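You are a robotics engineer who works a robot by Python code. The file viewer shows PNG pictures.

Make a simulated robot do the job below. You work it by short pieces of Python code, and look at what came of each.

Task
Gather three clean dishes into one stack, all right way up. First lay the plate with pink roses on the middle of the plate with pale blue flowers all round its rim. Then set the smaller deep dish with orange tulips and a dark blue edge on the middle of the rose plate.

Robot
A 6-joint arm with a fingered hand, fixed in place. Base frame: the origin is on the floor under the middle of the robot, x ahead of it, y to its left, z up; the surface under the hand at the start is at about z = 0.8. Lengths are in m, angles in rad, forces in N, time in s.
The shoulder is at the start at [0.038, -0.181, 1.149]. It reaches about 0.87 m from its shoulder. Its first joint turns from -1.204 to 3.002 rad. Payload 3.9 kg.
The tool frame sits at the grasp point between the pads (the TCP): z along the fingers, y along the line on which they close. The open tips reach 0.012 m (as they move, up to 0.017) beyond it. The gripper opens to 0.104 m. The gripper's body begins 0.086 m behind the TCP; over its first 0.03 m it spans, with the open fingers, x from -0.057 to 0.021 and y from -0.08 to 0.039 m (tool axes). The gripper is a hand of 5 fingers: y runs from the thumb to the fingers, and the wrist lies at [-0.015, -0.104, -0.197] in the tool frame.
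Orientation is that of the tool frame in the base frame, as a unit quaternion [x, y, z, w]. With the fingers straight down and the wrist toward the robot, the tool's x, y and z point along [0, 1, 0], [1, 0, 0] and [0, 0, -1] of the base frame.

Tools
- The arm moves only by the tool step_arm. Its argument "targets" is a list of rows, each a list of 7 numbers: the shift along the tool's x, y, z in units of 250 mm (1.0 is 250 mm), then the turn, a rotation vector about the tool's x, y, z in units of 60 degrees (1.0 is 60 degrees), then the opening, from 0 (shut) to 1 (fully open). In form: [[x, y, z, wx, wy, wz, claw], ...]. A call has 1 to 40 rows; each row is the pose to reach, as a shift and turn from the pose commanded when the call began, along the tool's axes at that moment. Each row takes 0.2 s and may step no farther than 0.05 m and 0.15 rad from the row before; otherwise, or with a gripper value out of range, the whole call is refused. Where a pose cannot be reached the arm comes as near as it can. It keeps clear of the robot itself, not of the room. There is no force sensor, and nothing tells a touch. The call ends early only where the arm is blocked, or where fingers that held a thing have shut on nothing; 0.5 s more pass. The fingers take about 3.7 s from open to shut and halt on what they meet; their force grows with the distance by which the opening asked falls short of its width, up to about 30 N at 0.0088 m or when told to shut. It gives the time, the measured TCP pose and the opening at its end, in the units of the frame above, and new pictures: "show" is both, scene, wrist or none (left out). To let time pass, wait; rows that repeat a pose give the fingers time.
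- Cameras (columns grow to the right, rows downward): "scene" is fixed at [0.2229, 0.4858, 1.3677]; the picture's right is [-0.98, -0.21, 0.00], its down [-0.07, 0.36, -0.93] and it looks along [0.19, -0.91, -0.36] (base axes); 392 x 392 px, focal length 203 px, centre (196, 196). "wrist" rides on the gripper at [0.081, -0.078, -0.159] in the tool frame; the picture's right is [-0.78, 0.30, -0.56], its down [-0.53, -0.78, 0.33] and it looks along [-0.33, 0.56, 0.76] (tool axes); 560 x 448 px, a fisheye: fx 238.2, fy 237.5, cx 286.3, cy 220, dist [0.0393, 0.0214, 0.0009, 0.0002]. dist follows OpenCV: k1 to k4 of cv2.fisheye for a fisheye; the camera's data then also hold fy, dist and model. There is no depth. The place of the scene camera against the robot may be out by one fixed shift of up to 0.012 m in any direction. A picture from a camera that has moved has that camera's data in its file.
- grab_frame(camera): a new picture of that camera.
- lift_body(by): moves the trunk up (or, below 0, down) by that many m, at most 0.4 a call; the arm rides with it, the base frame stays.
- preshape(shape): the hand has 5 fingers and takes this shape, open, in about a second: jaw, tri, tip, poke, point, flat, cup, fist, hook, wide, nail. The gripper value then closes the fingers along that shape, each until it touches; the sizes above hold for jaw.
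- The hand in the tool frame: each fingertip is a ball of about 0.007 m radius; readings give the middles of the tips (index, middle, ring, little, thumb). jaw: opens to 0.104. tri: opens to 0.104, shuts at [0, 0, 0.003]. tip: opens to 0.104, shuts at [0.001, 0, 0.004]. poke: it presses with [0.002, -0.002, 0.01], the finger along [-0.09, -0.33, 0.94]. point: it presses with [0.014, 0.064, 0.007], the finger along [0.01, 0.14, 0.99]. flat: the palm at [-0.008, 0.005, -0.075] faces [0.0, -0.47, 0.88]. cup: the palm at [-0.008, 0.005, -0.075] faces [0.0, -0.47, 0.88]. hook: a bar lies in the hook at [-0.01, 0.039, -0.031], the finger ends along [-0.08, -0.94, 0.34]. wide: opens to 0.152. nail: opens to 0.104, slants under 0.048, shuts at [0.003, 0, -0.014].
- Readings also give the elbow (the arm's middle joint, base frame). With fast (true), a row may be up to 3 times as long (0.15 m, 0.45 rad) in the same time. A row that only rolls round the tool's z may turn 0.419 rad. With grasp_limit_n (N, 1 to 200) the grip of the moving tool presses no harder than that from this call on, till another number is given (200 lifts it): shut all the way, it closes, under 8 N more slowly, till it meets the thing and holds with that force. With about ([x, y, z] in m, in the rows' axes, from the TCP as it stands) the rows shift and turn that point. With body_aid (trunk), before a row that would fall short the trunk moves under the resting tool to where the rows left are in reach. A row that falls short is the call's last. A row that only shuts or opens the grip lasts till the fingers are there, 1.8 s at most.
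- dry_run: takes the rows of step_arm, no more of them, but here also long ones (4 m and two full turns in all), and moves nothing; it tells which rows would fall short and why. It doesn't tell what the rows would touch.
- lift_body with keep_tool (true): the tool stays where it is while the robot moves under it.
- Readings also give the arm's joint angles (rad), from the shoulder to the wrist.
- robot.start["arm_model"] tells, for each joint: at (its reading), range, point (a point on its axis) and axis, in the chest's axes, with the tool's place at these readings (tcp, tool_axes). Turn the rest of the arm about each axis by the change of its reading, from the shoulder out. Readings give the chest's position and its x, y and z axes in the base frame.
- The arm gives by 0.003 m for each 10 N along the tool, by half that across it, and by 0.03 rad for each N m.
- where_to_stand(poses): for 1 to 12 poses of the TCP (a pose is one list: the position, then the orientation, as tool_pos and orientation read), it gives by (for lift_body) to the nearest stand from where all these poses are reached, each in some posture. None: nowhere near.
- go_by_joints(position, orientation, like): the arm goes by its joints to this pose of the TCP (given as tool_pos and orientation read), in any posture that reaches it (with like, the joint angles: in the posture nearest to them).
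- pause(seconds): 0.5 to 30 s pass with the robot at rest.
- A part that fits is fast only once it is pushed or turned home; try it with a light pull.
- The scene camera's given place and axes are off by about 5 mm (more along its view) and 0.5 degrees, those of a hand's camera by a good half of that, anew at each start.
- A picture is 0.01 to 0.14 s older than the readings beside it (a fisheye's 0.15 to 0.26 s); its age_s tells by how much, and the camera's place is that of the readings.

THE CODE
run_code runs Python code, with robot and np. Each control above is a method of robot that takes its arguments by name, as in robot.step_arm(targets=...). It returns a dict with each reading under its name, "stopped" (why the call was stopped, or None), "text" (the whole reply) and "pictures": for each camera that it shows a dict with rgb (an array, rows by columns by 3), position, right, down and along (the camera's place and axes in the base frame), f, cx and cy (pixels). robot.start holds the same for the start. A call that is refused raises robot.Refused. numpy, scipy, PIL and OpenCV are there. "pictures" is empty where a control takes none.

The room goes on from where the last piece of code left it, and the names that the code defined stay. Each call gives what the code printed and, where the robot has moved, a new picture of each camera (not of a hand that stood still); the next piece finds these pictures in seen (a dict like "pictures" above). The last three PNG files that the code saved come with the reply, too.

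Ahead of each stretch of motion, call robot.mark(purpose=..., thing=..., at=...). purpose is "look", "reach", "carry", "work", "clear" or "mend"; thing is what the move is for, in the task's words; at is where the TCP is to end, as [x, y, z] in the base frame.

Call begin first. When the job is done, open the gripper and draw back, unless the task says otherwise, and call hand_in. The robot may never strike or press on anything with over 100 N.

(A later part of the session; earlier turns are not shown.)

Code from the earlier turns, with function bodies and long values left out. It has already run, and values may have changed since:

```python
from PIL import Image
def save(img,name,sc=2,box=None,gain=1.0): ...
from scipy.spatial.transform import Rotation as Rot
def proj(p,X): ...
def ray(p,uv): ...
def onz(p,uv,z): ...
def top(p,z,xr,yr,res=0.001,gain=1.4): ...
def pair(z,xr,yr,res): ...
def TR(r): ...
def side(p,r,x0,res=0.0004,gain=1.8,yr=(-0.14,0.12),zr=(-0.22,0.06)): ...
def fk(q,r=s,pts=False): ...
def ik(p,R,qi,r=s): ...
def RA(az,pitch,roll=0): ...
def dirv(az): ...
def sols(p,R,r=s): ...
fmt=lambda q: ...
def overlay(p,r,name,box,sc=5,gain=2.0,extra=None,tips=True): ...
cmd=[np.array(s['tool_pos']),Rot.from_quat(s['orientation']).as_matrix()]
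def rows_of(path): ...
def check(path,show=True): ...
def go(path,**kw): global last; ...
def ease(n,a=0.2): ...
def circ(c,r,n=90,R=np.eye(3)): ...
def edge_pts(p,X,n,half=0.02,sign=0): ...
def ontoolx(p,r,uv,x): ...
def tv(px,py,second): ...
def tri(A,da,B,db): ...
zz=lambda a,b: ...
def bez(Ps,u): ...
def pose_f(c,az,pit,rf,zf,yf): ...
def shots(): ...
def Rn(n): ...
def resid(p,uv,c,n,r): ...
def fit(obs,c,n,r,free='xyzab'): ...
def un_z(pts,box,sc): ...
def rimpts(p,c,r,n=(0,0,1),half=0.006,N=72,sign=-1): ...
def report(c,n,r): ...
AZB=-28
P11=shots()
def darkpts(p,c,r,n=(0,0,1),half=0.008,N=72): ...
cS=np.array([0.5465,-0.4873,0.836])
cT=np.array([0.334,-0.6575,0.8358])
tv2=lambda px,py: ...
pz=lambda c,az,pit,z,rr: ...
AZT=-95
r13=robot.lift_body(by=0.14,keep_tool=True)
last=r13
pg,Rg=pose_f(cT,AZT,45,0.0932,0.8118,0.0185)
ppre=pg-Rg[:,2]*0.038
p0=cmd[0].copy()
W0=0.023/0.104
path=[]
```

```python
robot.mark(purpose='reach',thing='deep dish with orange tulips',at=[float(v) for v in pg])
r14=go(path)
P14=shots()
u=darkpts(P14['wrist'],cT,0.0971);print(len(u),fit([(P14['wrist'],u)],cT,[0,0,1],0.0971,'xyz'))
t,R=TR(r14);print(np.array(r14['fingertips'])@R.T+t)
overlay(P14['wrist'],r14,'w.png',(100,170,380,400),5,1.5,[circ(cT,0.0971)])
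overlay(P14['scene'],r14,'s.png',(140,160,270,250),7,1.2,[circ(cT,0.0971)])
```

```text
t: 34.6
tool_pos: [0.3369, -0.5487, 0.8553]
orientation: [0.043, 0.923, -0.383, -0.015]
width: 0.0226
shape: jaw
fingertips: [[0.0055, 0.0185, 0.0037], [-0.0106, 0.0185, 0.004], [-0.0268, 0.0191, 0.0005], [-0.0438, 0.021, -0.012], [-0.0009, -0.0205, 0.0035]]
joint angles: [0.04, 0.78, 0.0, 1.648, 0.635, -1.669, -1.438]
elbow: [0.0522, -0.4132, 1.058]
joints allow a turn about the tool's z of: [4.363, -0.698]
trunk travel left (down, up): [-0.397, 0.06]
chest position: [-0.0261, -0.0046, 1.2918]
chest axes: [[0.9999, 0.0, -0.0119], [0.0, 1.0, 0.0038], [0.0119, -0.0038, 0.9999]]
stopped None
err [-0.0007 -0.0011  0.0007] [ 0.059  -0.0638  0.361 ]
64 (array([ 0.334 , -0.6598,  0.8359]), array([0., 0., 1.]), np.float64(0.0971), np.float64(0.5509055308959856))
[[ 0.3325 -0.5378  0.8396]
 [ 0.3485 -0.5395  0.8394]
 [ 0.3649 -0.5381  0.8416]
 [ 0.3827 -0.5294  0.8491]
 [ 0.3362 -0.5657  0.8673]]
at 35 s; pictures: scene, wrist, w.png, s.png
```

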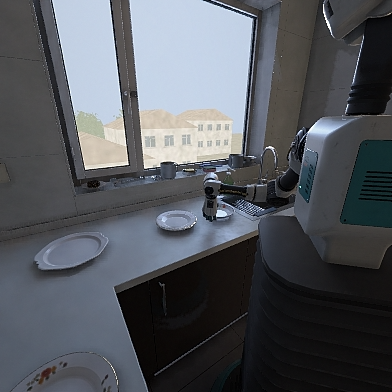

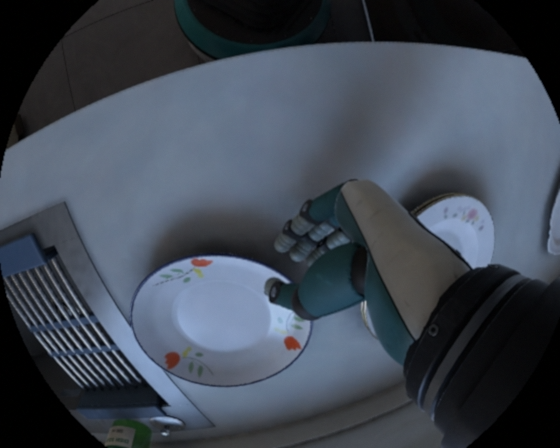

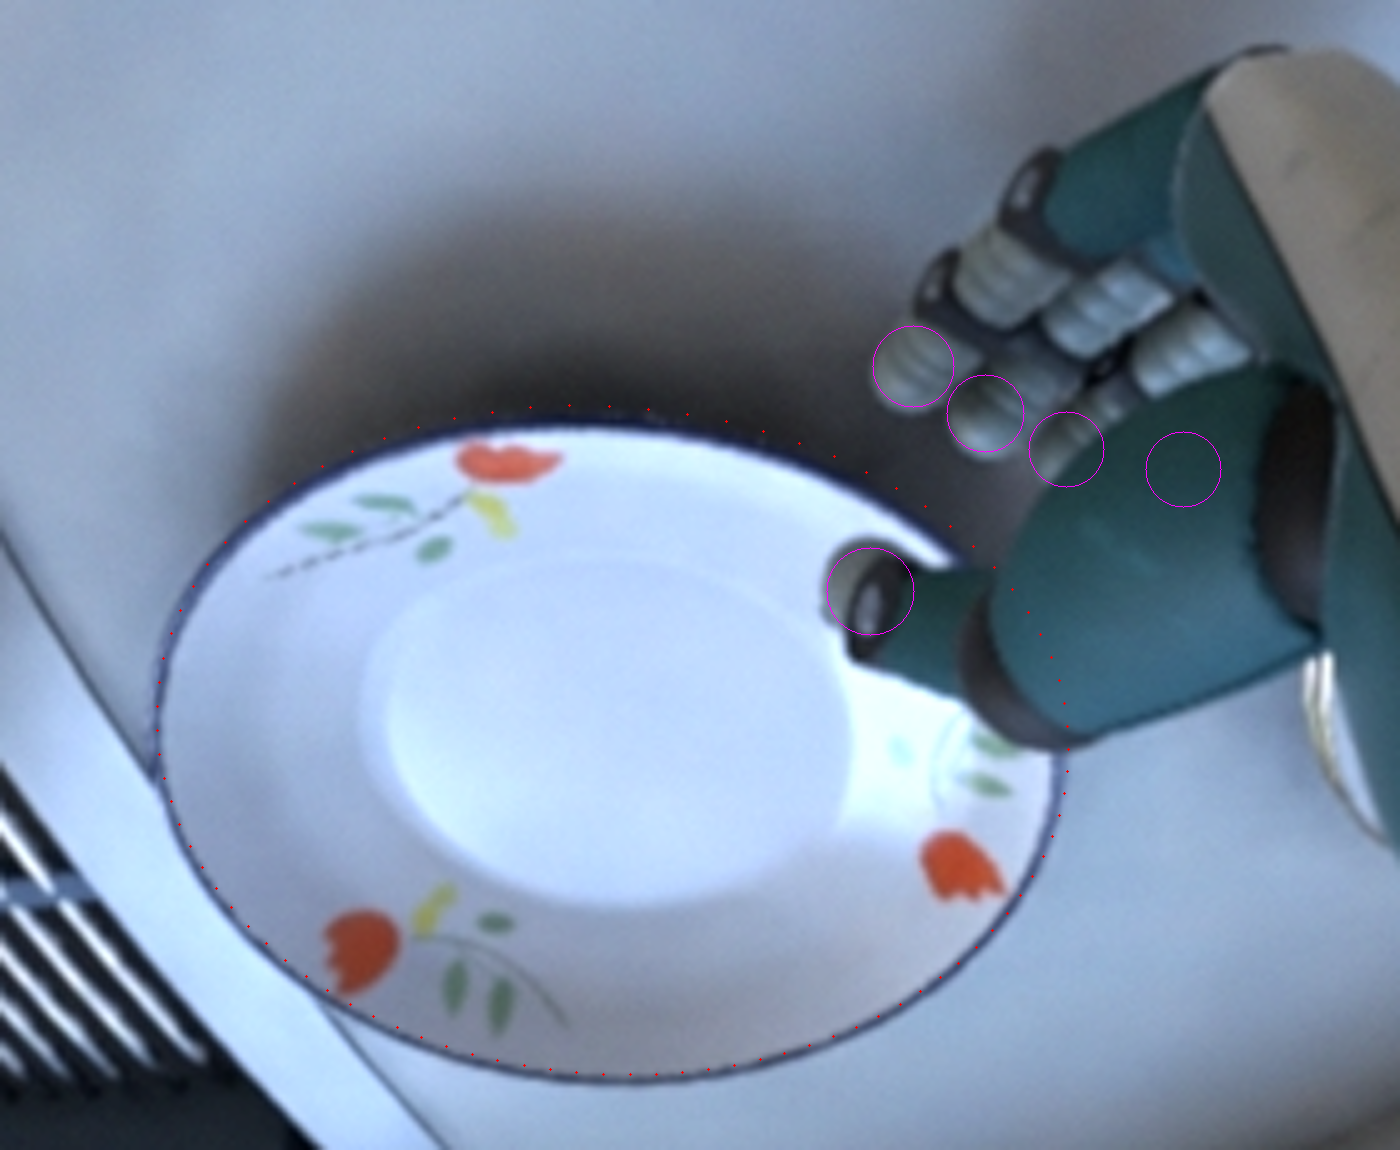

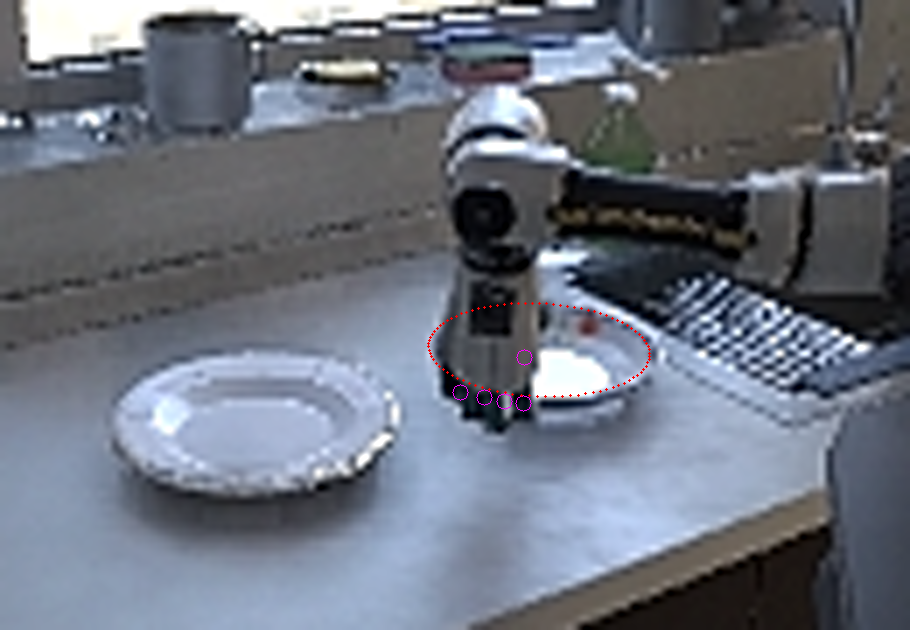

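```python
c14=np.array([0.334,-0.6598,0.8359])
for nm,pts in(('tulip',[(510,463),(362,947),(958,866)]),('dot',[(433,549),(495,923),(900,748)]),('leaf1',[(387,503),(456,988),(993,787)]),('yellow',[(493,512),(432,908)])):
    uv=un_z(pts,(100,170),5)
    zs=np.linspace(0.8,0.84,161);rs=np.array([np.linalg.norm((onz(P14['wrist'],uv,z)-c14)[:,:2],axis=1) for z in zs]);k=np.argmin(rs.std(1));print(nm,zs[k],rs[k])
```

```text
tulip 0.827 [0.0842 0.0843 0.0839]
dot 0.81575 [0.066  0.0657 0.0649]
leaf1 0.826 [0.083  0.0831 0.085 ]
yellow 0.8170000000000001 [0.0695 0.0693]
at 35 s; pictures: none, as the robot has not moved
```

```python
cT=np.array([0.3345,-0.6587,0.8355])
pg,Rg=pose_f(cT,AZT,45,0.0895,0.812,0.0185)
p0=cmd[0].copy()
path=[(bez([p0,p0*0.5+pg*0.5+[0,0.002,-0.003],pg],u),Rg,W0) for u in ease(6,0.35)]+[(pg,Rg,0.0),(pg,Rg,0.0)]
robot.mark(purpose='reach',thing='deep dish with orange tulips',at=[float(v) for v in pg])
r15=go(path)
P15=shots()
u=darkpts(P15['wrist'],c14,0.0971);c15=fit([(P15['wrist'],u)],cT,[0,0,1],0.0971);print(len(u),c15);report(c15[0],c15[1],r15)
overlay(P15['wrist'],r15,'w.png',(100,170,380,400),5,1.5,[circ(c15[0],0.0971,R=Rn(c15[1]))])
```

```text
t: 38.1
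tool_pos: [0.335, -0.5799, 0.8274]
orientation: [0.042, 0.922, -0.385, -0.016]
width: 0.0035
shape: jaw
fingertips: [[0.0069, 0.0102, 0.0041], [-0.0123, 0.012, 0.0042], [-0.028, 0.0107, -0.0005], [-0.042, 0.0083, -0.0116], [0.0, -0.0032, 0.0023]]
joint angles: [0.072, 0.771, 0.0, 1.484, 0.623, -1.567, -1.541]
elbow: [0.0572, -0.4114, 1.056]
joints allow a turn about the tool's z of: [4.363, -1.396]
trunk travel left (down, up): [-0.397, 0.06]
chest position: [-0.0259, -0.0047, 1.2918]
chest axes: [[0.9999, 0.0001, -0.0121], [0.0, 1.0, 0.0039], [0.0121, -0.0039, 0.9999]]
stopped None
err [-0.0004 -0.0007 -0.0005] [ 0.3209 -0.0092  0.22  ]
60 (array([ 0.3338, -0.663 ,  0.8348]), array([0.0012, 0.0066, 1.    ]), np.float64(0.0971), np.float64(1.172623955721009))
tip radii [0.0883 0.0887 0.0934 0.1034 0.0793] heights [-0.017  -0.0182 -0.0139 -0.0043 -0.0062]
tilt 0.3863584607609865 toward az 80.18042510069706 | in tool: c [-0.0063 -0.0635  0.0538] n [-0.0034 -0.7063 -0.7079] pitch for level 45.064428788443685
at 38 s; pictures: scene, wrist, w.png
```

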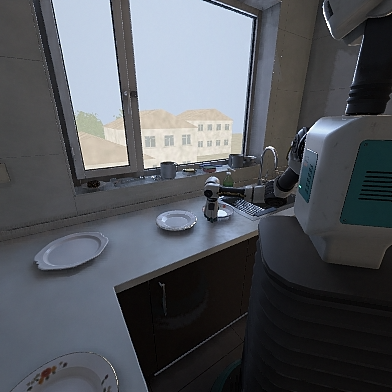

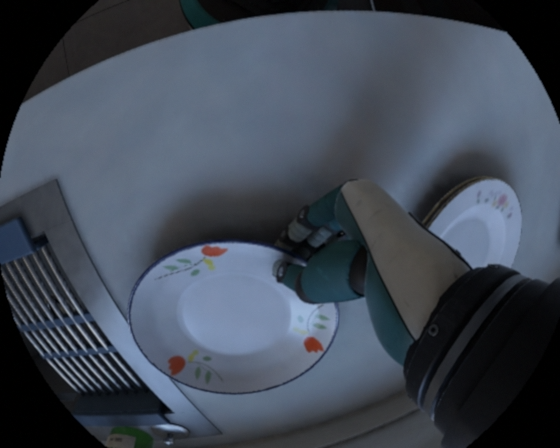

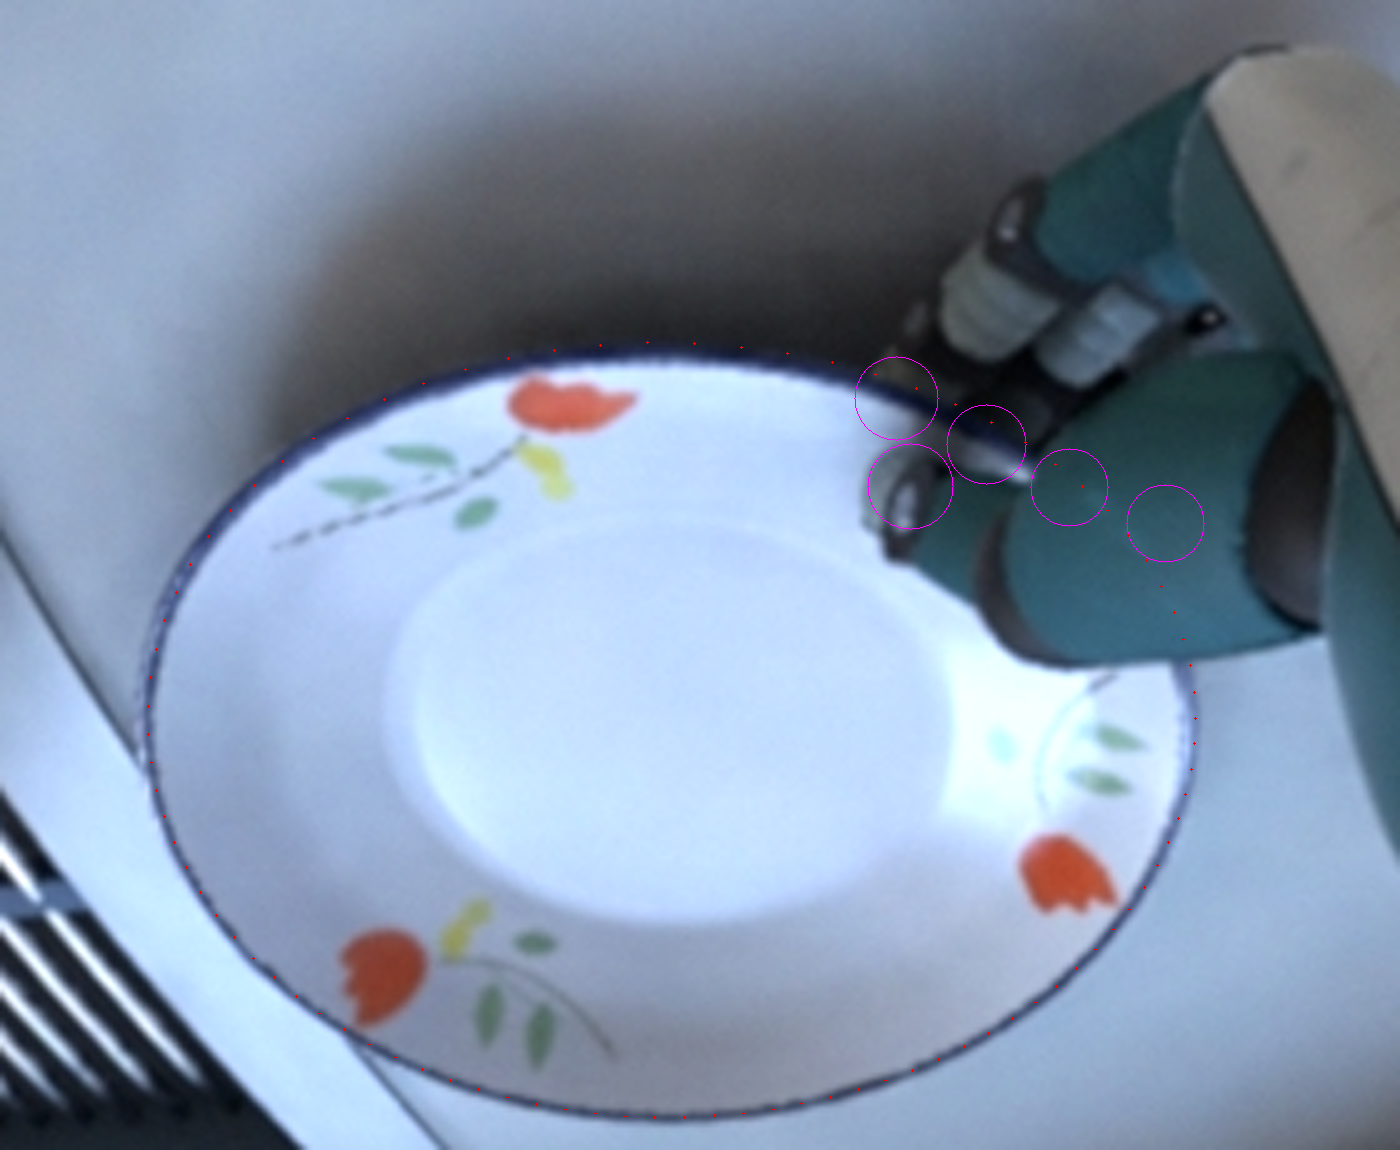

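```python
p0=cmd[0].copy()
path=[(p0+np.array([0,0,0.088])*u+dirv(50)*0.02*u**3,RA(AZT+3*u**2,45-21*u**1.3),0.0) for u in ease(10,0.35)]
check(path,False)
AZS=-60
robot.mark(purpose='carry',thing='deep dish with orange tulips',at=[float(v) for v in np.r_[cS[:2],0.858]-dirv(AZS)*0.085])
r16=go(path)
P16=shots()
overlay(P16['wrist'],r16,'w.png',(100,170,380,400),5,1.5)
overlay(P16['scene'],r16,'s.png',(140,160,270,250),7,1.2)
```

```text
every row is in reach
fingertips at the last pose, as now bent (base frame): [[0.341, -0.566, 0.904], [0.359, -0.565, 0.902], [0.375, -0.563, 0.905], [0.39, -0.554, 0.912], [0.347, -0.569, 0.917]]
t: 40.7
tool_pos: [0.3468, -0.565, 0.9139]
orientation: [0.016, 0.839, -0.543, -0.012]
width: 0.0019
shape: jaw
fingertips: [[0.0026, 0.0102, 0.0039], [-0.0105, 0.0115, 0.0043], [-0.0268, 0.0066, -0.0018], [-0.0427, 0.0061, -0.0122], [-0.001, -0.0029, 0.0022]]
joint angles: [0.098, 0.635, 0.0, 1.705, 0.127, -1.799, -1.562]
elbow: [0.0676, -0.3787, 1.0308]
joints allow a turn about the tool's z of: [4.363, -1.571]
trunk travel left (down, up): [-0.397, 0.06]
chest position: [-0.0258, -0.005, 1.2918]
chest axes: [[0.9999, 0.0001, -0.0122], [0.0, 1.0, 0.0041], [0.0122, -0.0041, 0.9999]]
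stopped None
err [-0.0015 -0.0011 -0.002 ] [-0.1754  0.327  -0.0272]
at 41 s; pictures: scene, wrist, w.png, s.png
```

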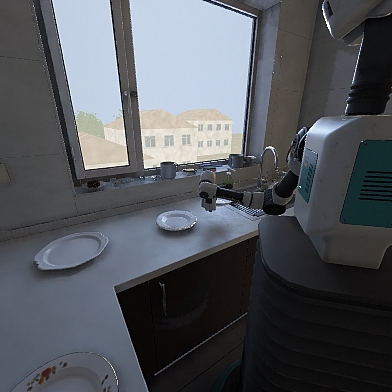

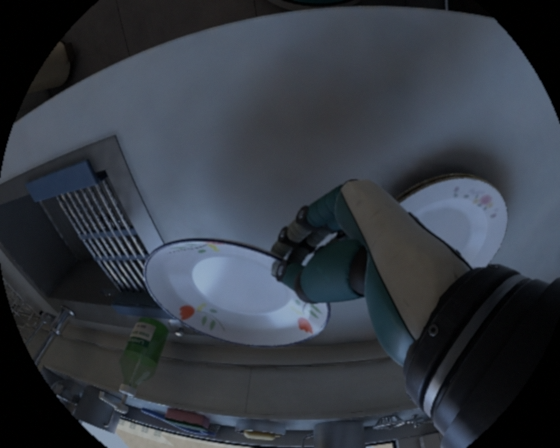

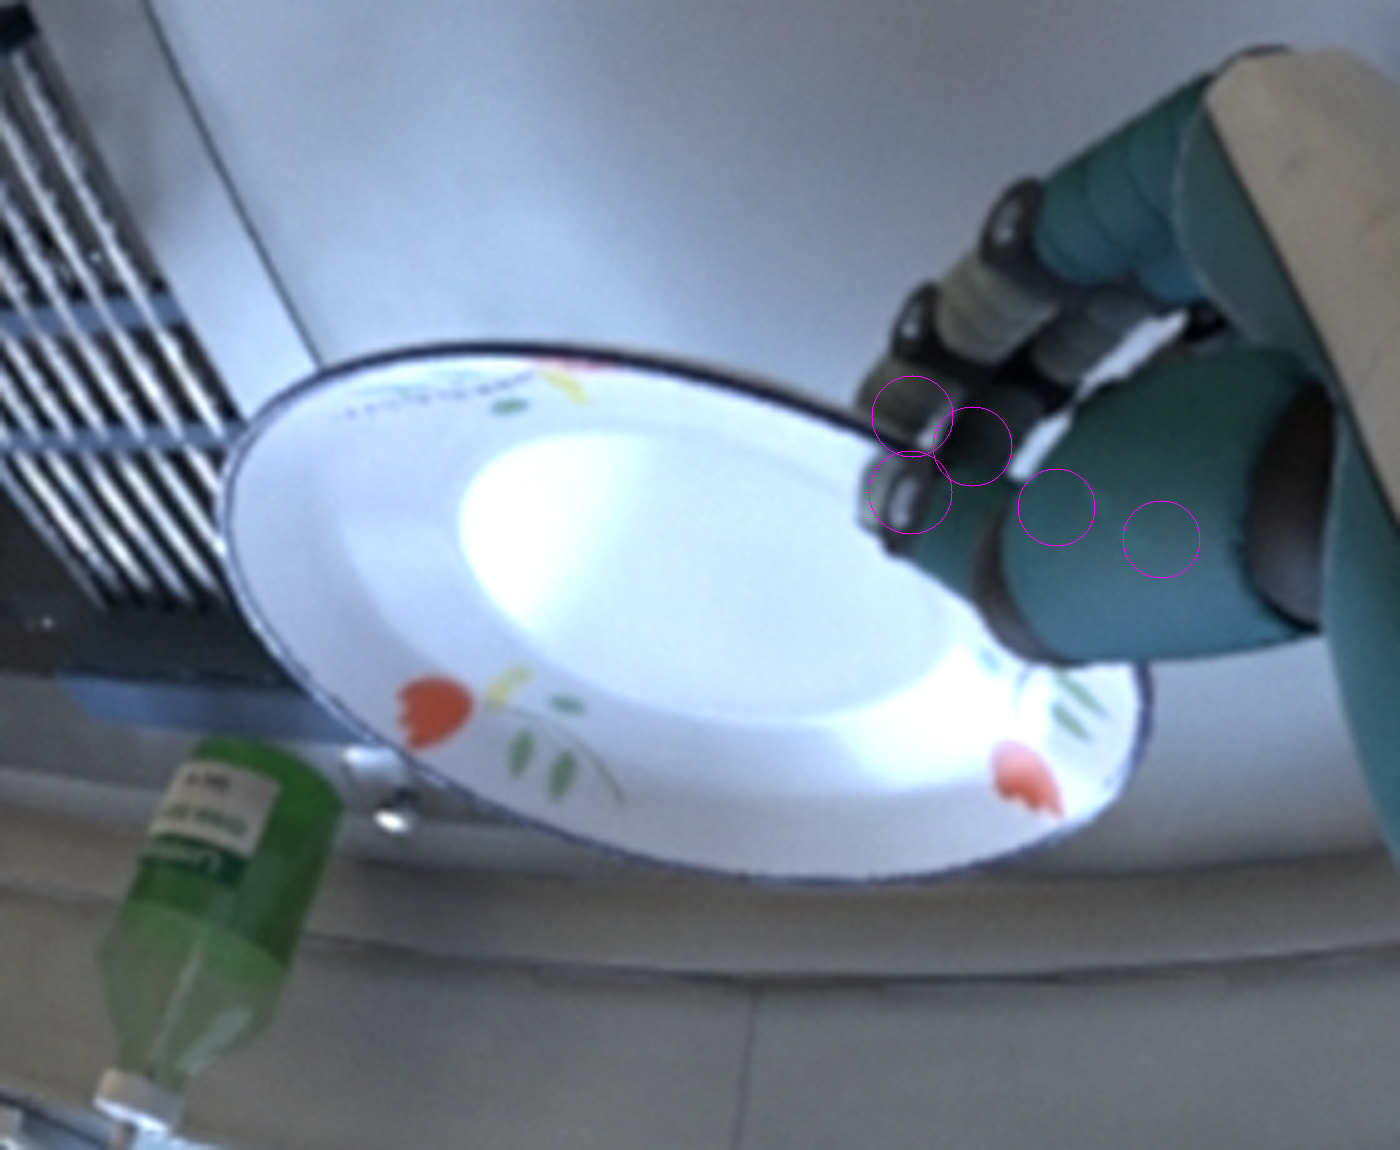

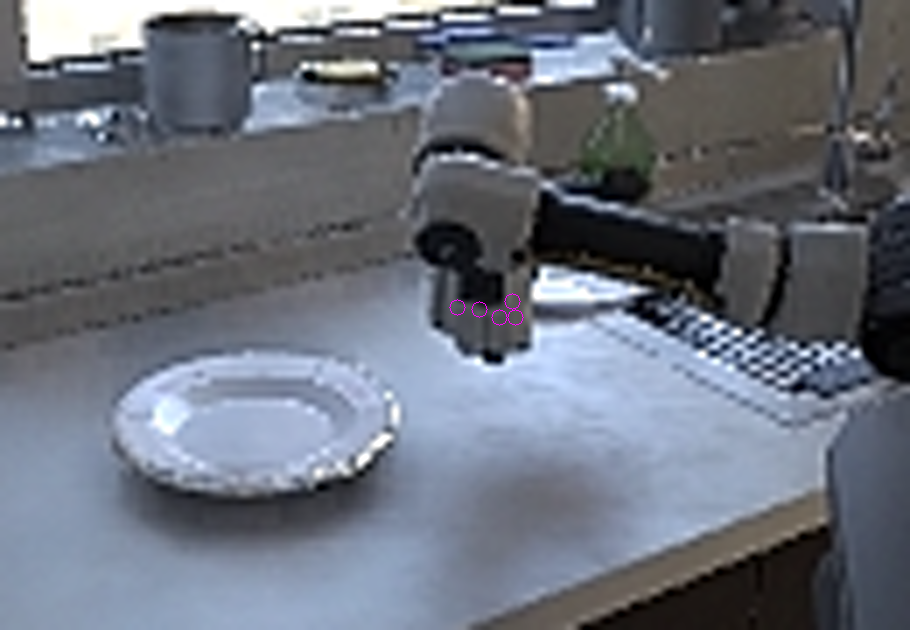

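```python
uv=un_z([(225,520),(245,440),(310,380),(400,353),(500,347),(600,356),(700,376),(800,405),(850,423),(1148,700),(1130,770),(1070,830),(970,868),(850,882),(720,876),(600,850),(480,800),(380,742),(300,678),(245,600)],(100,170),5)
t,R=TR(r16)
c16=fit([(P16['wrist'],uv)],t+R@[0,-0.03,0.08],[0,-0.1,1],0.0971);print(c16);ct,nt=report(c16[0],c16[1],r16)
print('lowest foot',circ(c16[0]-0.035*c16[1],0.055,R=Rn(c16[1]))[:,2].min())
for roll in(-3,-5,-7): n=RA(AZS,24,roll)@nt;print(roll,n@dirv(AZS),n@dirv(AZS+90))
# stack seen from here
for PP in(P14,P15,P16):
    pass
Image.fromarray(np.hstack([top(p['wrist'],0.836,(0.40,0.70),(-0.64,-0.34),0.0006,1.3) for p in(P11,P15,P16)])).save('a.png')
```

```text
(array([ 0.3447, -0.6499,  0.9169]), array([-0.0083, -0.0784,  0.9969]), np.float64(0.0971), np.float64(0.3101225501431868))
tip radii [0.0843 0.0847 0.0919 0.1063 0.0814] heights [-0.0205 -0.022  -0.0155 -0.0116 -0.0077]
tilt 4.51916333323204 toward az -96.07384021024016 | in tool: c [-0.0012 -0.0375  0.0762] n [ 0.008  -0.9416 -0.3365] pitch for level 19.66560734516656
lowest foot 0.8776576114761739
-3 0.0752193845678334 0.0413358166430513
-5 0.07439952951732771 0.07414299547248566
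-7 0.07311447914198246 0.10685984248278979
at 41 s; pictures: a.png
```

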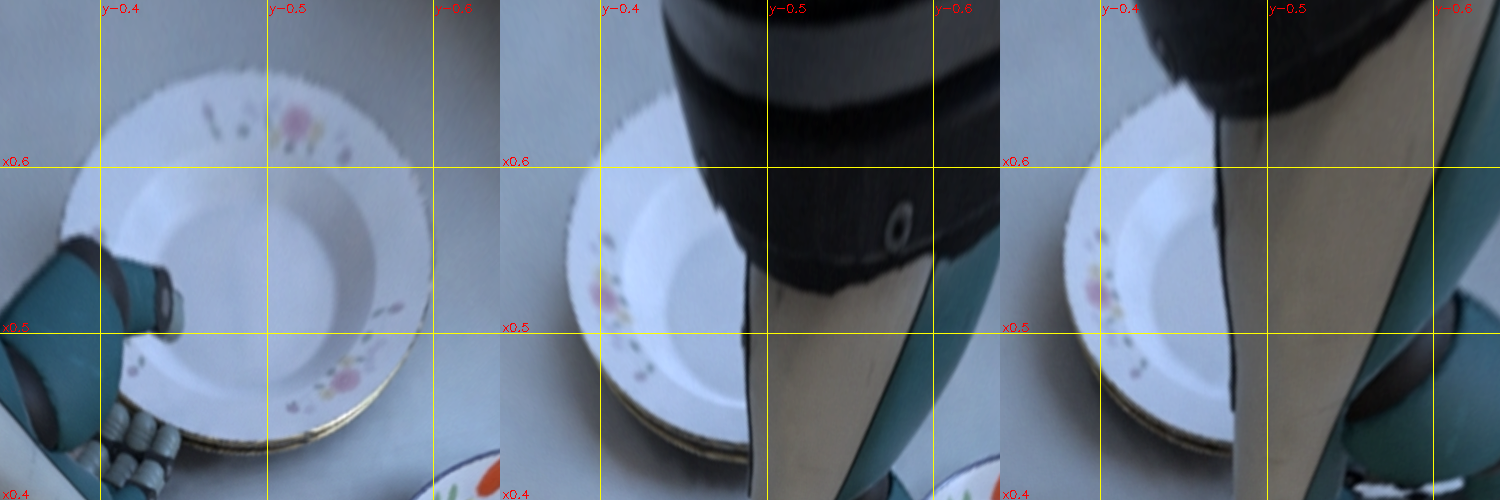

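```python
cS=np.array([0.5465,-0.4878,0.836])
pe=np.r_[cS[:2],0.8645]-dirv(AZS)*0.088-dirv(AZS+90)*0.002
ph=pe+[0,0,0.022]
p0=cmd[0].copy()
pts=[];
for u in np.linspace(0,1,200):
    pts.append(np.r_[bez([p0,p0*0.55+ph*0.45+[-0.01,0.01,0.018],ph+[0,0,0.04],ph],u),-92+(AZS+92)*min(1,u*1.15),24+2*u])
pts=np.array(pts);L=np.r_[0,np.cumsum(np.linalg.norm(np.diff(pts[:,:3],axis=0),axis=1))]
v=np.array([0.15,0.4,0.7,0.95,1,1,1,1,1,0.9,0.75,0.55,0.4,0.28,0.22]);ss=np.cumsum(v)/v.sum()*L[-1]
path=[]
for x in ss:
    k=[np.interp(x,L,pts[:,j]) for j in range(5)];path.append((np.array(k[:3]),RA(k[3],k[4]),0.0))
for dz,pit in((0.017,27),(0.0125,28.5),(0.0085,31),(0.005,34.5),(0.002,38),(0.0,40)):
    path.append((pe+[0,0,dz],RA(AZS,pit),0.0))
check(path)
if robot.dry_run(targets=rows_of(path))['text'].startswith('every'):
    robot.mark(purpose='carry',thing='deep dish with orange tulips',at=[float(v) for v in pe])
    r17=go(path)
    P17=shots()
    t,R=TR(r17);print(np.array(r17['fingertips'])@R.T+t)
    overlay(P17['wrist'],r17,'w.png',(100,170,380,400),5,1.5,[circ(cS,0.113)])
    overlay(P17['scene'],r17,'s.png',(135,170,225,245),11,1.2,[circ(cS,0.113)])
```

```text
0 [ 0.3503 -0.5613  0.9161] d 0.003 r 0.007 c 0.00  0.11  0.62  1.69  0.11 -1.79 -1.58 err 0.0000
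1 [ 0.3557 -0.5543  0.9165] d 0.009 r 0.019 c 0.00  0.12  0.59  1.69  0.09 -1.79 -1.61 err 0.0000
2 [ 0.3655 -0.5422  0.9172] d 0.016 r 0.033 c 0.00  0.14  0.55  1.70  0.05 -1.80 -1.65 err 0.0000
3 [ 0.3793 -0.5263  0.9181] d 0.021 r 0.045 c 0.00  0.18  0.49  1.69 -0.01 -1.80 -1.71 err 0.0000
4 [ 0.3943 -0.51    0.9189] d 0.022 r 0.048 c 0.00  0.21  0.43  1.68 -0.07 -1.80 -1.78 err 0.0000
5 [ 0.4097 -0.4941  0.9193] d 0.022 r 0.049 c 0.00  0.24  0.37  1.66 -0.12 -1.79 -1.84 err 0.0000
6 [ 0.4255 -0.4786  0.9192] d 0.022 r 0.050 c 0.00  0.27  0.32  1.64 -0.17 -1.77 -1.90 err 0.0000
7 [ 0.4416 -0.4634  0.9184] d 0.022 r 0.053 c 0.00  0.30  0.27  1.62 -0.21 -1.75 -1.95 err 0.0000
8 [ 0.458  -0.4486  0.9166] d 0.022 r 0.058 c 0.00  0.33  0.23  1.59 -0.24 -1.73 -2.01 err 0.0000
9 [ 0.4728 -0.4357  0.9134] d 0.020 r 0.060 c 0.00  0.35  0.19  1.56 -0.26 -1.69 -2.06 err 0.0000
10 [ 0.485  -0.4254  0.9087] d 0.017 r 0.059 c 0.00  0.36  0.17  1.54 -0.27 -1.66 -2.11 err 0.0000
11 [ 0.4933 -0.4186  0.9031] d 0.012 r 0.053 c 0.00  0.36  0.15  1.53 -0.26 -1.63 -2.15 err 0.0000
12 [ 0.4982 -0.4146  0.8969] d 0.009 r 0.025 c 0.00  0.36  0.14  1.51 -0.26 -1.60 -2.17 err 0.0000
13 [ 0.5003 -0.413   0.8913] d 0.006 r 0.002 c 0.00  0.37  0.14  1.49 -0.27 -1.59 -2.17 err 0.0000
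14 [ 0.5008 -0.4126  0.8865] d 0.005 r 0.001 c 0.00  0.36  0.14  1.47 -0.27 -1.57 -2.16 err 0.0000
15 [ 0.5008 -0.4126  0.8815] d 0.005 r 0.017 c 0.00  0.37  0.14  1.46 -0.25 -1.57 -2.16 err 0.0000
16 [ 0.5008 -0.4126  0.877 ] d 0.005 r 0.026 c 0.00  0.38  0.15  1.45 -0.22 -1.58 -2.16 err 0.0000
17 [ 0.5008 -0.4126  0.873 ] d 0.004 r 0.044 c 0.00  0.39  0.16  1.44 -0.17 -1.61 -2.16 err 0.0000
18 [ 0.5008 -0.4126  0.8695] d 0.003 r 0.061 c 0.00  0.41  0.18  1.42 -0.10 -1.65 -2.17 err 0.0000
19 [ 0.5008 -0.4126  0.8665] d 0.003 r 0.061 c 0.00  0.44  0.21  1.40 -0.03 -1.68 -2.17 err 0.0000
20 [ 0.5008 -0.4126  0.8645] d 0.002 r 0.035 c 0.00  0.45  0.22  1.38  0.01 -1.70 -2.17 err 0.0000
every row is in reach
fingertips at the last pose, as now bent (base frame): [[0.496, -0.414, 0.853], [0.507, -0.406, 0.852], [0.521, -0.397, 0.859], [0.531, -0.383, 0.866], [0.502, -0.418, 0.864]]
t: 45.2
tool_pos: [0.5003, -0.4144, 0.8637]
orientation: [-0.234, 0.873, -0.414, 0.109]
width: 0.0014
shape: jaw
fingertips: [[0.0039, 0.0105, 0.004], [-0.0113, 0.0105, 0.003], [-0.0285, 0.0082, -0.0009], [-0.0427, 0.0061, -0.0122], [-0.0012, -0.0023, 0.0009]]
joint angles: [0.443, 0.215, 0.0, 1.396, -0.005, -1.703, -2.173]
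elbow: [0.1755, -0.2549, 1.009]
joints allow a turn about the tool's z of: [1.92, -1.047]
trunk travel left (down, up): [-0.397, 0.06]
chest position: [-0.0255, -0.0033, 1.2918]
chest axes: [[0.9999, 0.0001, -0.013], [0.0, 1.0, 0.0029], [0.013, -0.0029, 0.9999]]
stopped None
err [-0.0005 -0.0018 -0.0008] [ 0.6904  0.1899 -0.0984]
[[ 0.4951 -0.4133  0.8531]
 [ 0.5079 -0.405   0.8536]
 [ 0.522  -0.3951  0.8578]
 [ 0.5307 -0.3816  0.8666]
 [ 0.5024 -0.4157  0.8649]]
at 45 s; pictures: scene, wrist, w.png, s.png
```

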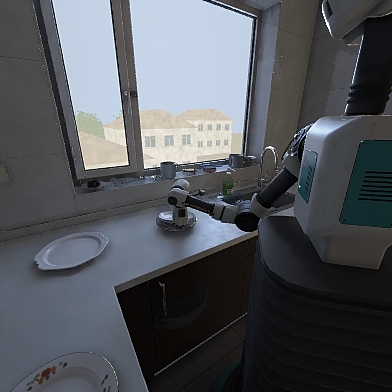

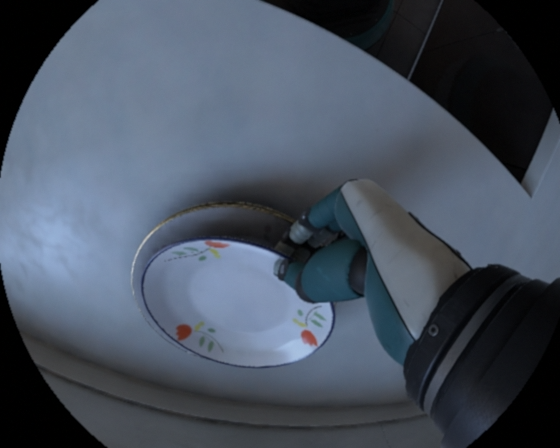

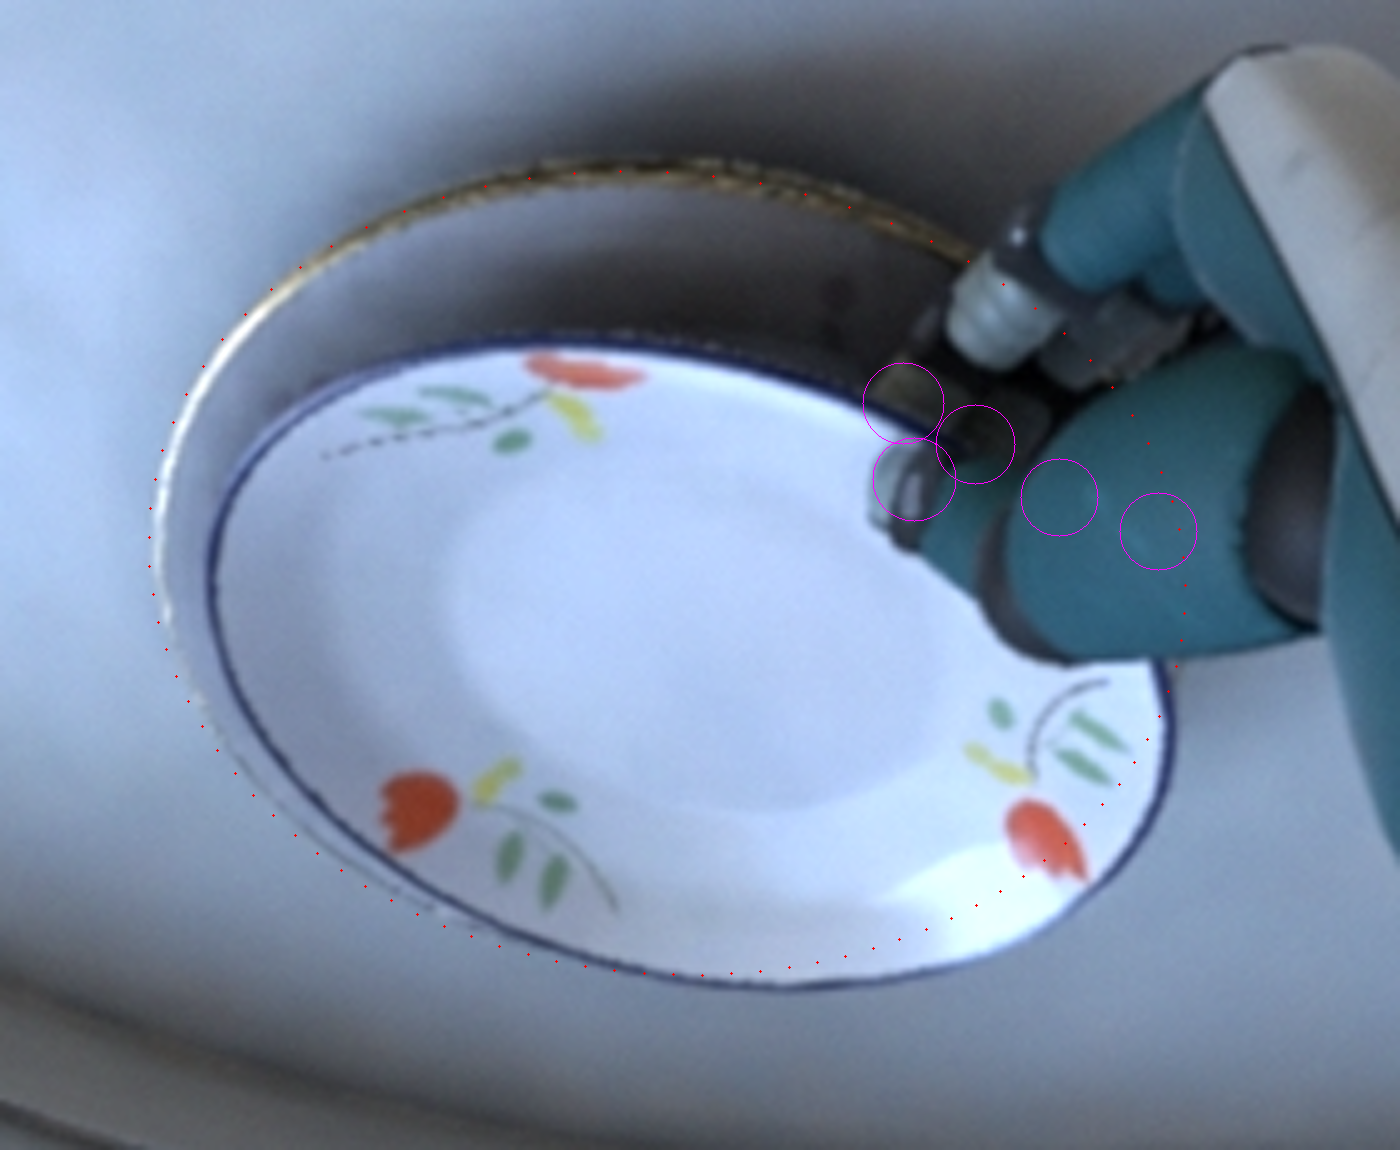

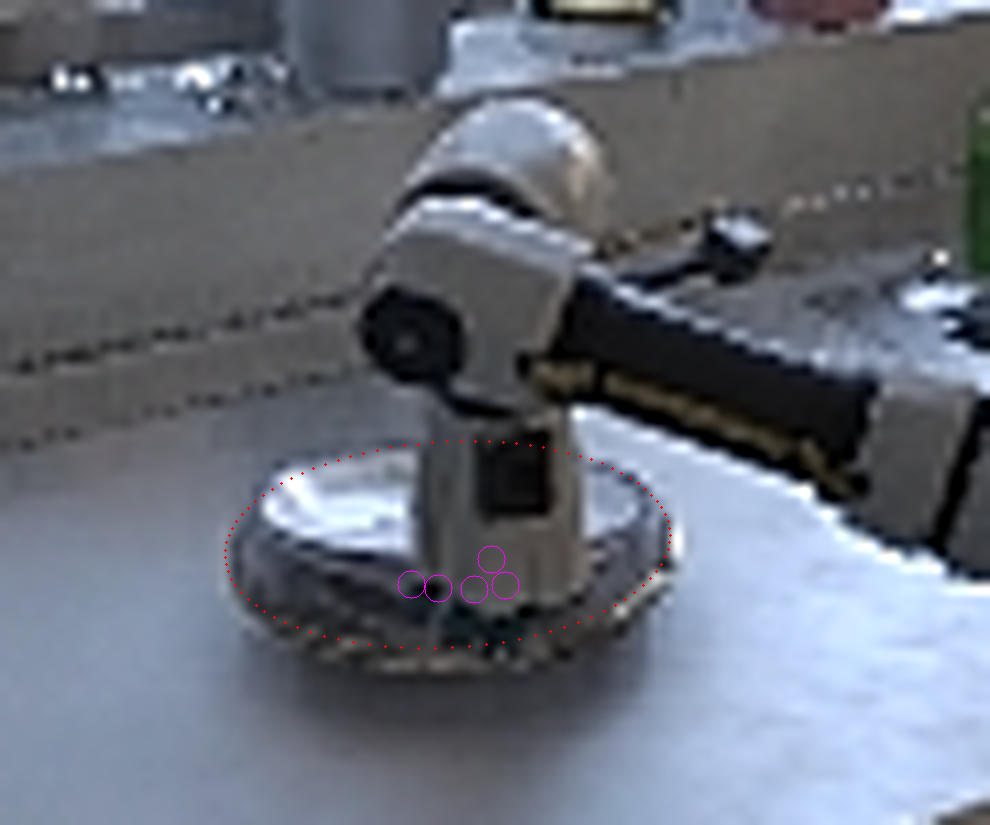

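```python
B=(100,170)
uv=un_z([(212,590),(232,490),(310,400),(420,356),(540,340),(650,345),(760,368),(840,394),(1167,720),(1152,810),(1095,887),(950,967),(800,987),(680,979),(560,950),(440,891),(330,810),(250,715)],B,5)
c17=fit([(P17['wrist'],uv)],cS+[0,0,0.025],[0.05,-0.1,1],0.0971);print(c17);report(c17[0],c17[1],r17)
ur=un_z([(152,530),(170,430),(225,330),(300,262),(400,210),(500,180),(620,168),(720,172),(820,193),(920,232),(165,630),(205,725),(270,805),(370,880)],B,5)
cr=fit([(P17['wrist'],ur)],cS,[0,0,1],0.113,'xyz');print(cr)
foot=c17[0]-0.033*c17[1]
for nm,x in(('rim',c17[0]),('foot',foot)): print(nm,'along,left',(x-cr[0])@dirv(AZS),(x-cr[0])@dirv(AZS+90))
print(circ(c17[0]-0.035*c17[1],0.053,R=Rn(c17[1]))[:,2].min())
```

```text
(array([ 0.5471, -0.4859,  0.8584]), array([ 0.0189, -0.1881,  0.982 ]), np.float64(0.0971), np.float64(0.2195370267536112))
tip radii [0.0872 0.0876 0.0924 0.1052 0.0831] heights [-0.0199 -0.0206 -0.0181 -0.0119 -0.0077]
tilt 10.896337483359382 toward az -84.27648257057257 | in tool: c [-0.0049 -0.0499  0.0693] n [ 0.0808 -0.8688 -0.4885] pitch for level 29.347427527340177
(array([ 0.5463, -0.488 ,  0.834 ]), array([0., 0., 1.]), np.float64(0.113), np.float64(0.24992507686223162))
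rim along,left -0.0014413142091230517 0.0017311716449775728
foot along,left -0.007127772312356977 0.00429589656847449
0.8140052846910548
at 45 s; pictures: none, as the robot has not moved
```

```python
Rr=RA(AZS,40)
F0=cmd[0]+cmd[1]@np.array([-0.004,0.0105,0.0035]);l0=(F0-cS)@dirv(AZS+90);print(F0,(cS-F0)@dirv(AZS),l0)
path=[]
for rr,z,w,l in((0.090,0.8532,0,-0.0012),(0.0875,0.852,0,-0.0025),(0.0875,0.852,0.0125,-0.003),(0.089,0.8515,0.016,-0.003),(0.0925,0.851,0.020,-0.003),(0.097,0.850,0.025,-0.003),(0.102,0.849,0.030,-0.003),(0.108,0.8485,0.034,-0.003),(0.116,0.849,0.036,-0.003),(0.123,0.851,0.036,-0.003),(0.126,0.853,0.036,-0.003)):
    F=np.r_[cS[:2],z]-dirv(AZS)*rr+dirv(AZS+90)*(l0+l)
    path.append((F-Rr@np.array([-0.004,max(0.0105,0.007+w/2),0.0035]),Rr,w/0.104))
check(path,False)
robot.mark(purpose='clear',thing='deep dish with orange tulips',at=[float(v) for v in path[-1][0]])
r18=go(path)
P18=shots()
t,R=TR(r18);print(np.array(r18['fingertips'])@R.T+t)
overlay(P18['wrist'],r18,'w.png',(100,170,380,400),5,1.5,[circ(cS,0.113)])
overlay(P18['scene'],r18,'s.png',(135,170,225,245),11,1.2,[circ(cS,0.113)])
```

```text
[ 0.5022 -0.4071  0.8542] 0.09206811435079228 0.001999999999999914
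every row is in reach
fingertips at the last pose, as now bent (base frame): [[0.48, -0.394, 0.862], [0.492, -0.386, 0.863], [0.506, -0.376, 0.868], [0.516, -0.363, 0.876], [0.487, -0.397, 0.874]]
t: 48.1
tool_pos: [0.4852, -0.3949, 0.8726]
orientation: [-0.234, 0.876, -0.409, 0.108]
width: 0.0368
shape: jaw
fingertips: [[0.0067, 0.0249, 0.0035], [-0.0113, 0.026, 0.0045], [-0.0285, 0.0264, 0.0007], [-0.0431, 0.027, -0.0117], [-0.0018, -0.0265, 0.0028]]
joint angles: [0.403, 0.187, 0.0, 1.499, -0.021, -1.772, -2.159]
elbow: [0.1662, -0.2418, 1.0018]
joints allow a turn about the tool's z of: [1.92, -1.047]
trunk travel left (down, up): [-0.397, 0.06]
chest position: [-0.0259, -0.0029, 1.2918]
chest axes: [[0.9999, 0.0, -0.0127], [0.0, 1.0, 0.0025], [0.0127, -0.0025, 0.9999]]
stopped None
err [-0.0007 -0.0021 -0.0018] [ 0.0216  0.1934 -0.0019]
[[ 0.4727 -0.3867  0.8513]
 [ 0.4884 -0.3778  0.8498]
 [ 0.5017 -0.3665  0.8519]
 [ 0.5095 -0.3506  0.8593]
 [ 0.4963 -0.4106  0.8911]]
at 48 s; pictures: scene, wrist, w.png, s.png
```

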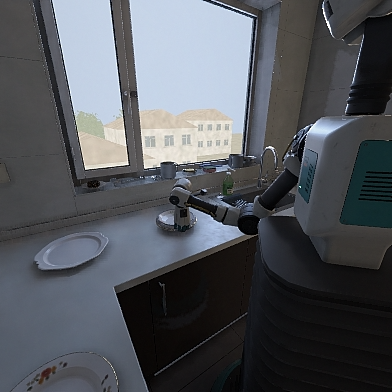

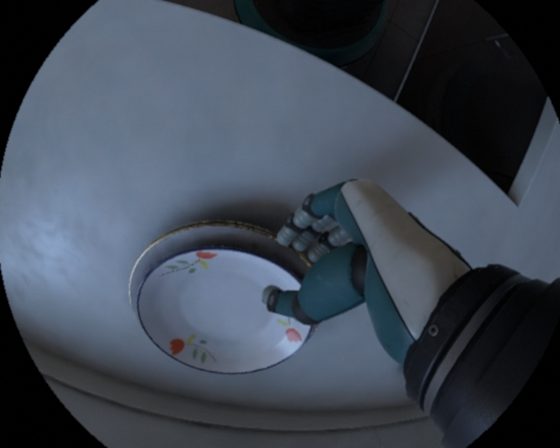

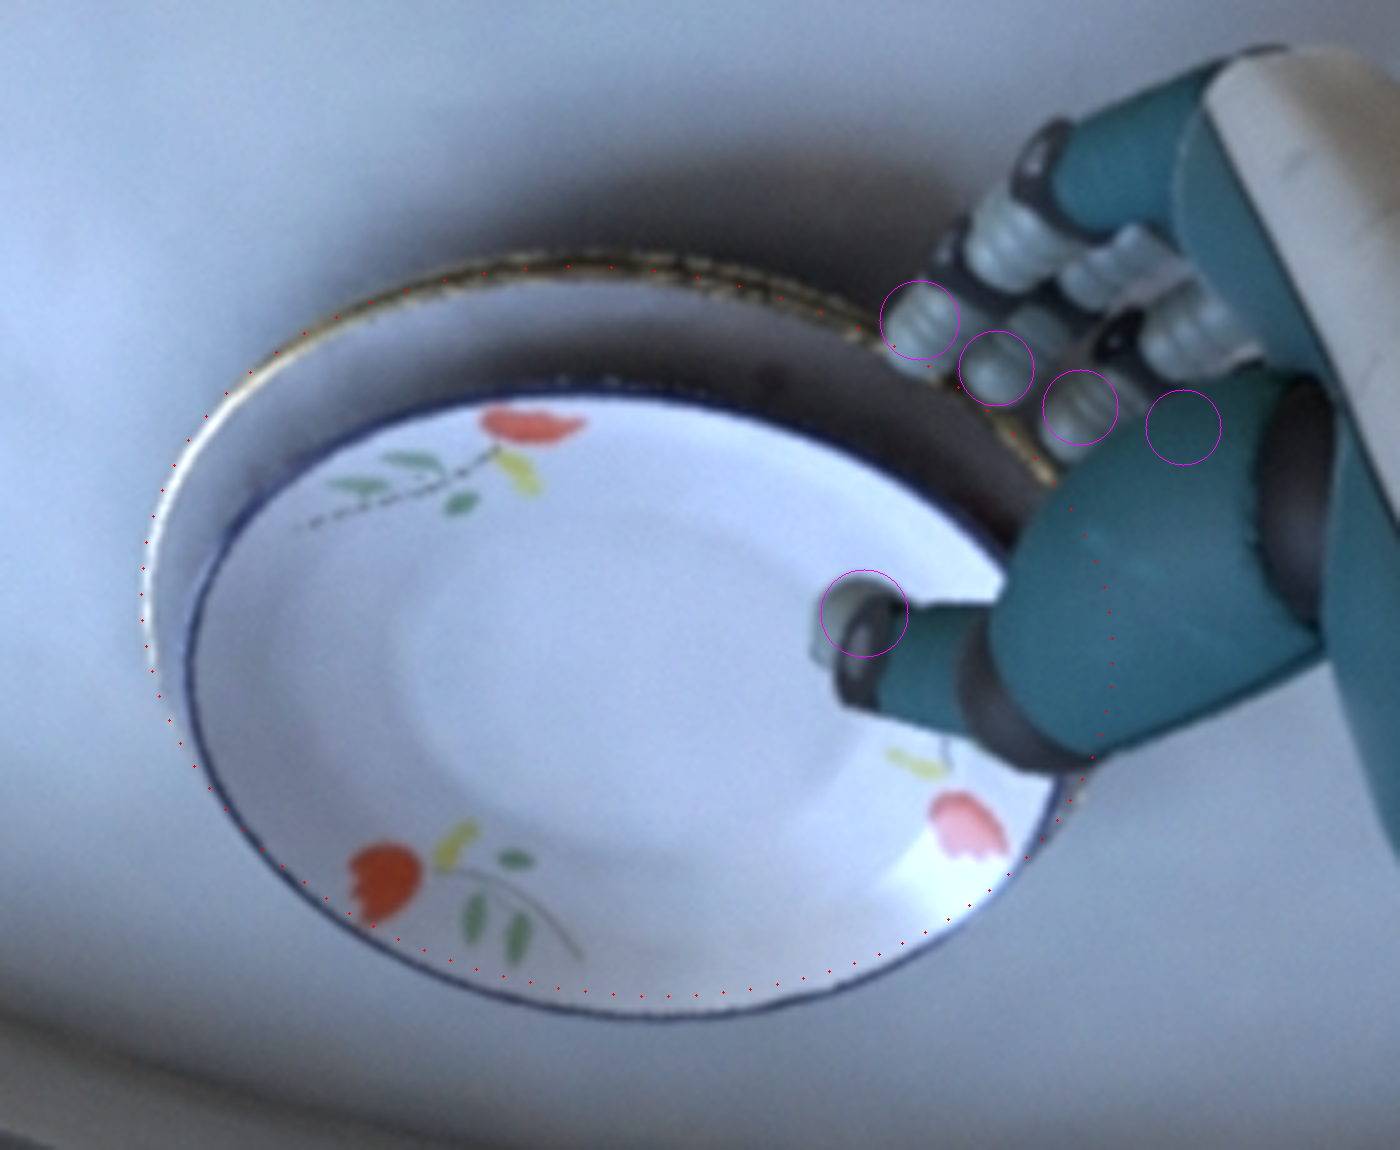

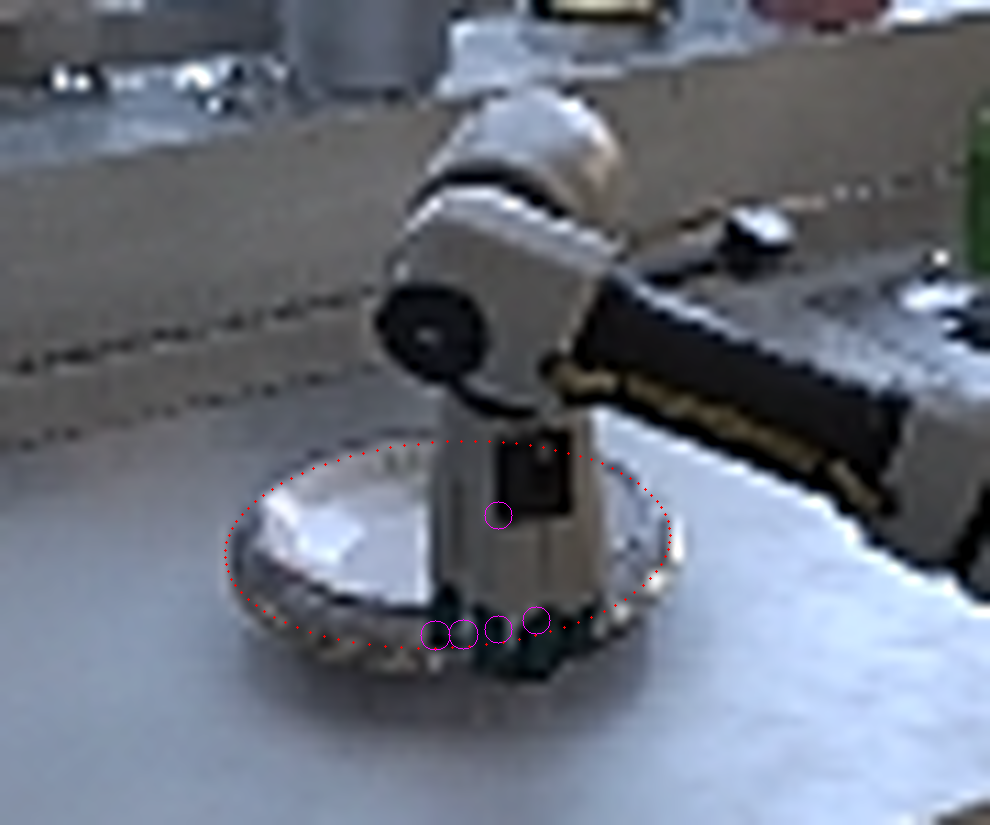

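```python
uv=un_z([(190,670),(212,570),(280,478),(380,420),(500,392),(620,389),(740,408),(860,452),(960,518),(1056,800),(1025,865),(940,938),(830,989),(720,1014),(620,1016),(510,999),(400,953),(300,884),(225,795)],B,5)
c18=fit([(P18['wrist'],uv)],cS+[0,0,0.016],[0,0,1],0.0971);print(c18,np.degrees(np.arccos(c18[1][2])))
ur=un_z([(142,590),(160,495),(210,412),(290,342),(390,295),(500,268),(600,262),(700,272),(800,302),(150,665),(1040,455),(1085,795)],B,5)
cr=fit([(P18['wrist'],ur)],cS,[0,0,1],0.113,'xyz');print(cr)
print('offset',c18[0]-cr[0])
```

```text
(array([ 0.5476, -0.4862,  0.8522]), array([-0.0092, -0.0071,  0.9999]), np.float64(0.0971), np.float64(0.2842912876221379)) 0.6650021192169644
(array([ 0.5458, -0.4858,  0.8383]), array([0., 0., 1.]), np.float64(0.113), np.float64(0.27665140988131165))
offset [ 0.0018 -0.0004  0.0139]
at 48 s; pictures: none, as the robot has not moved
```

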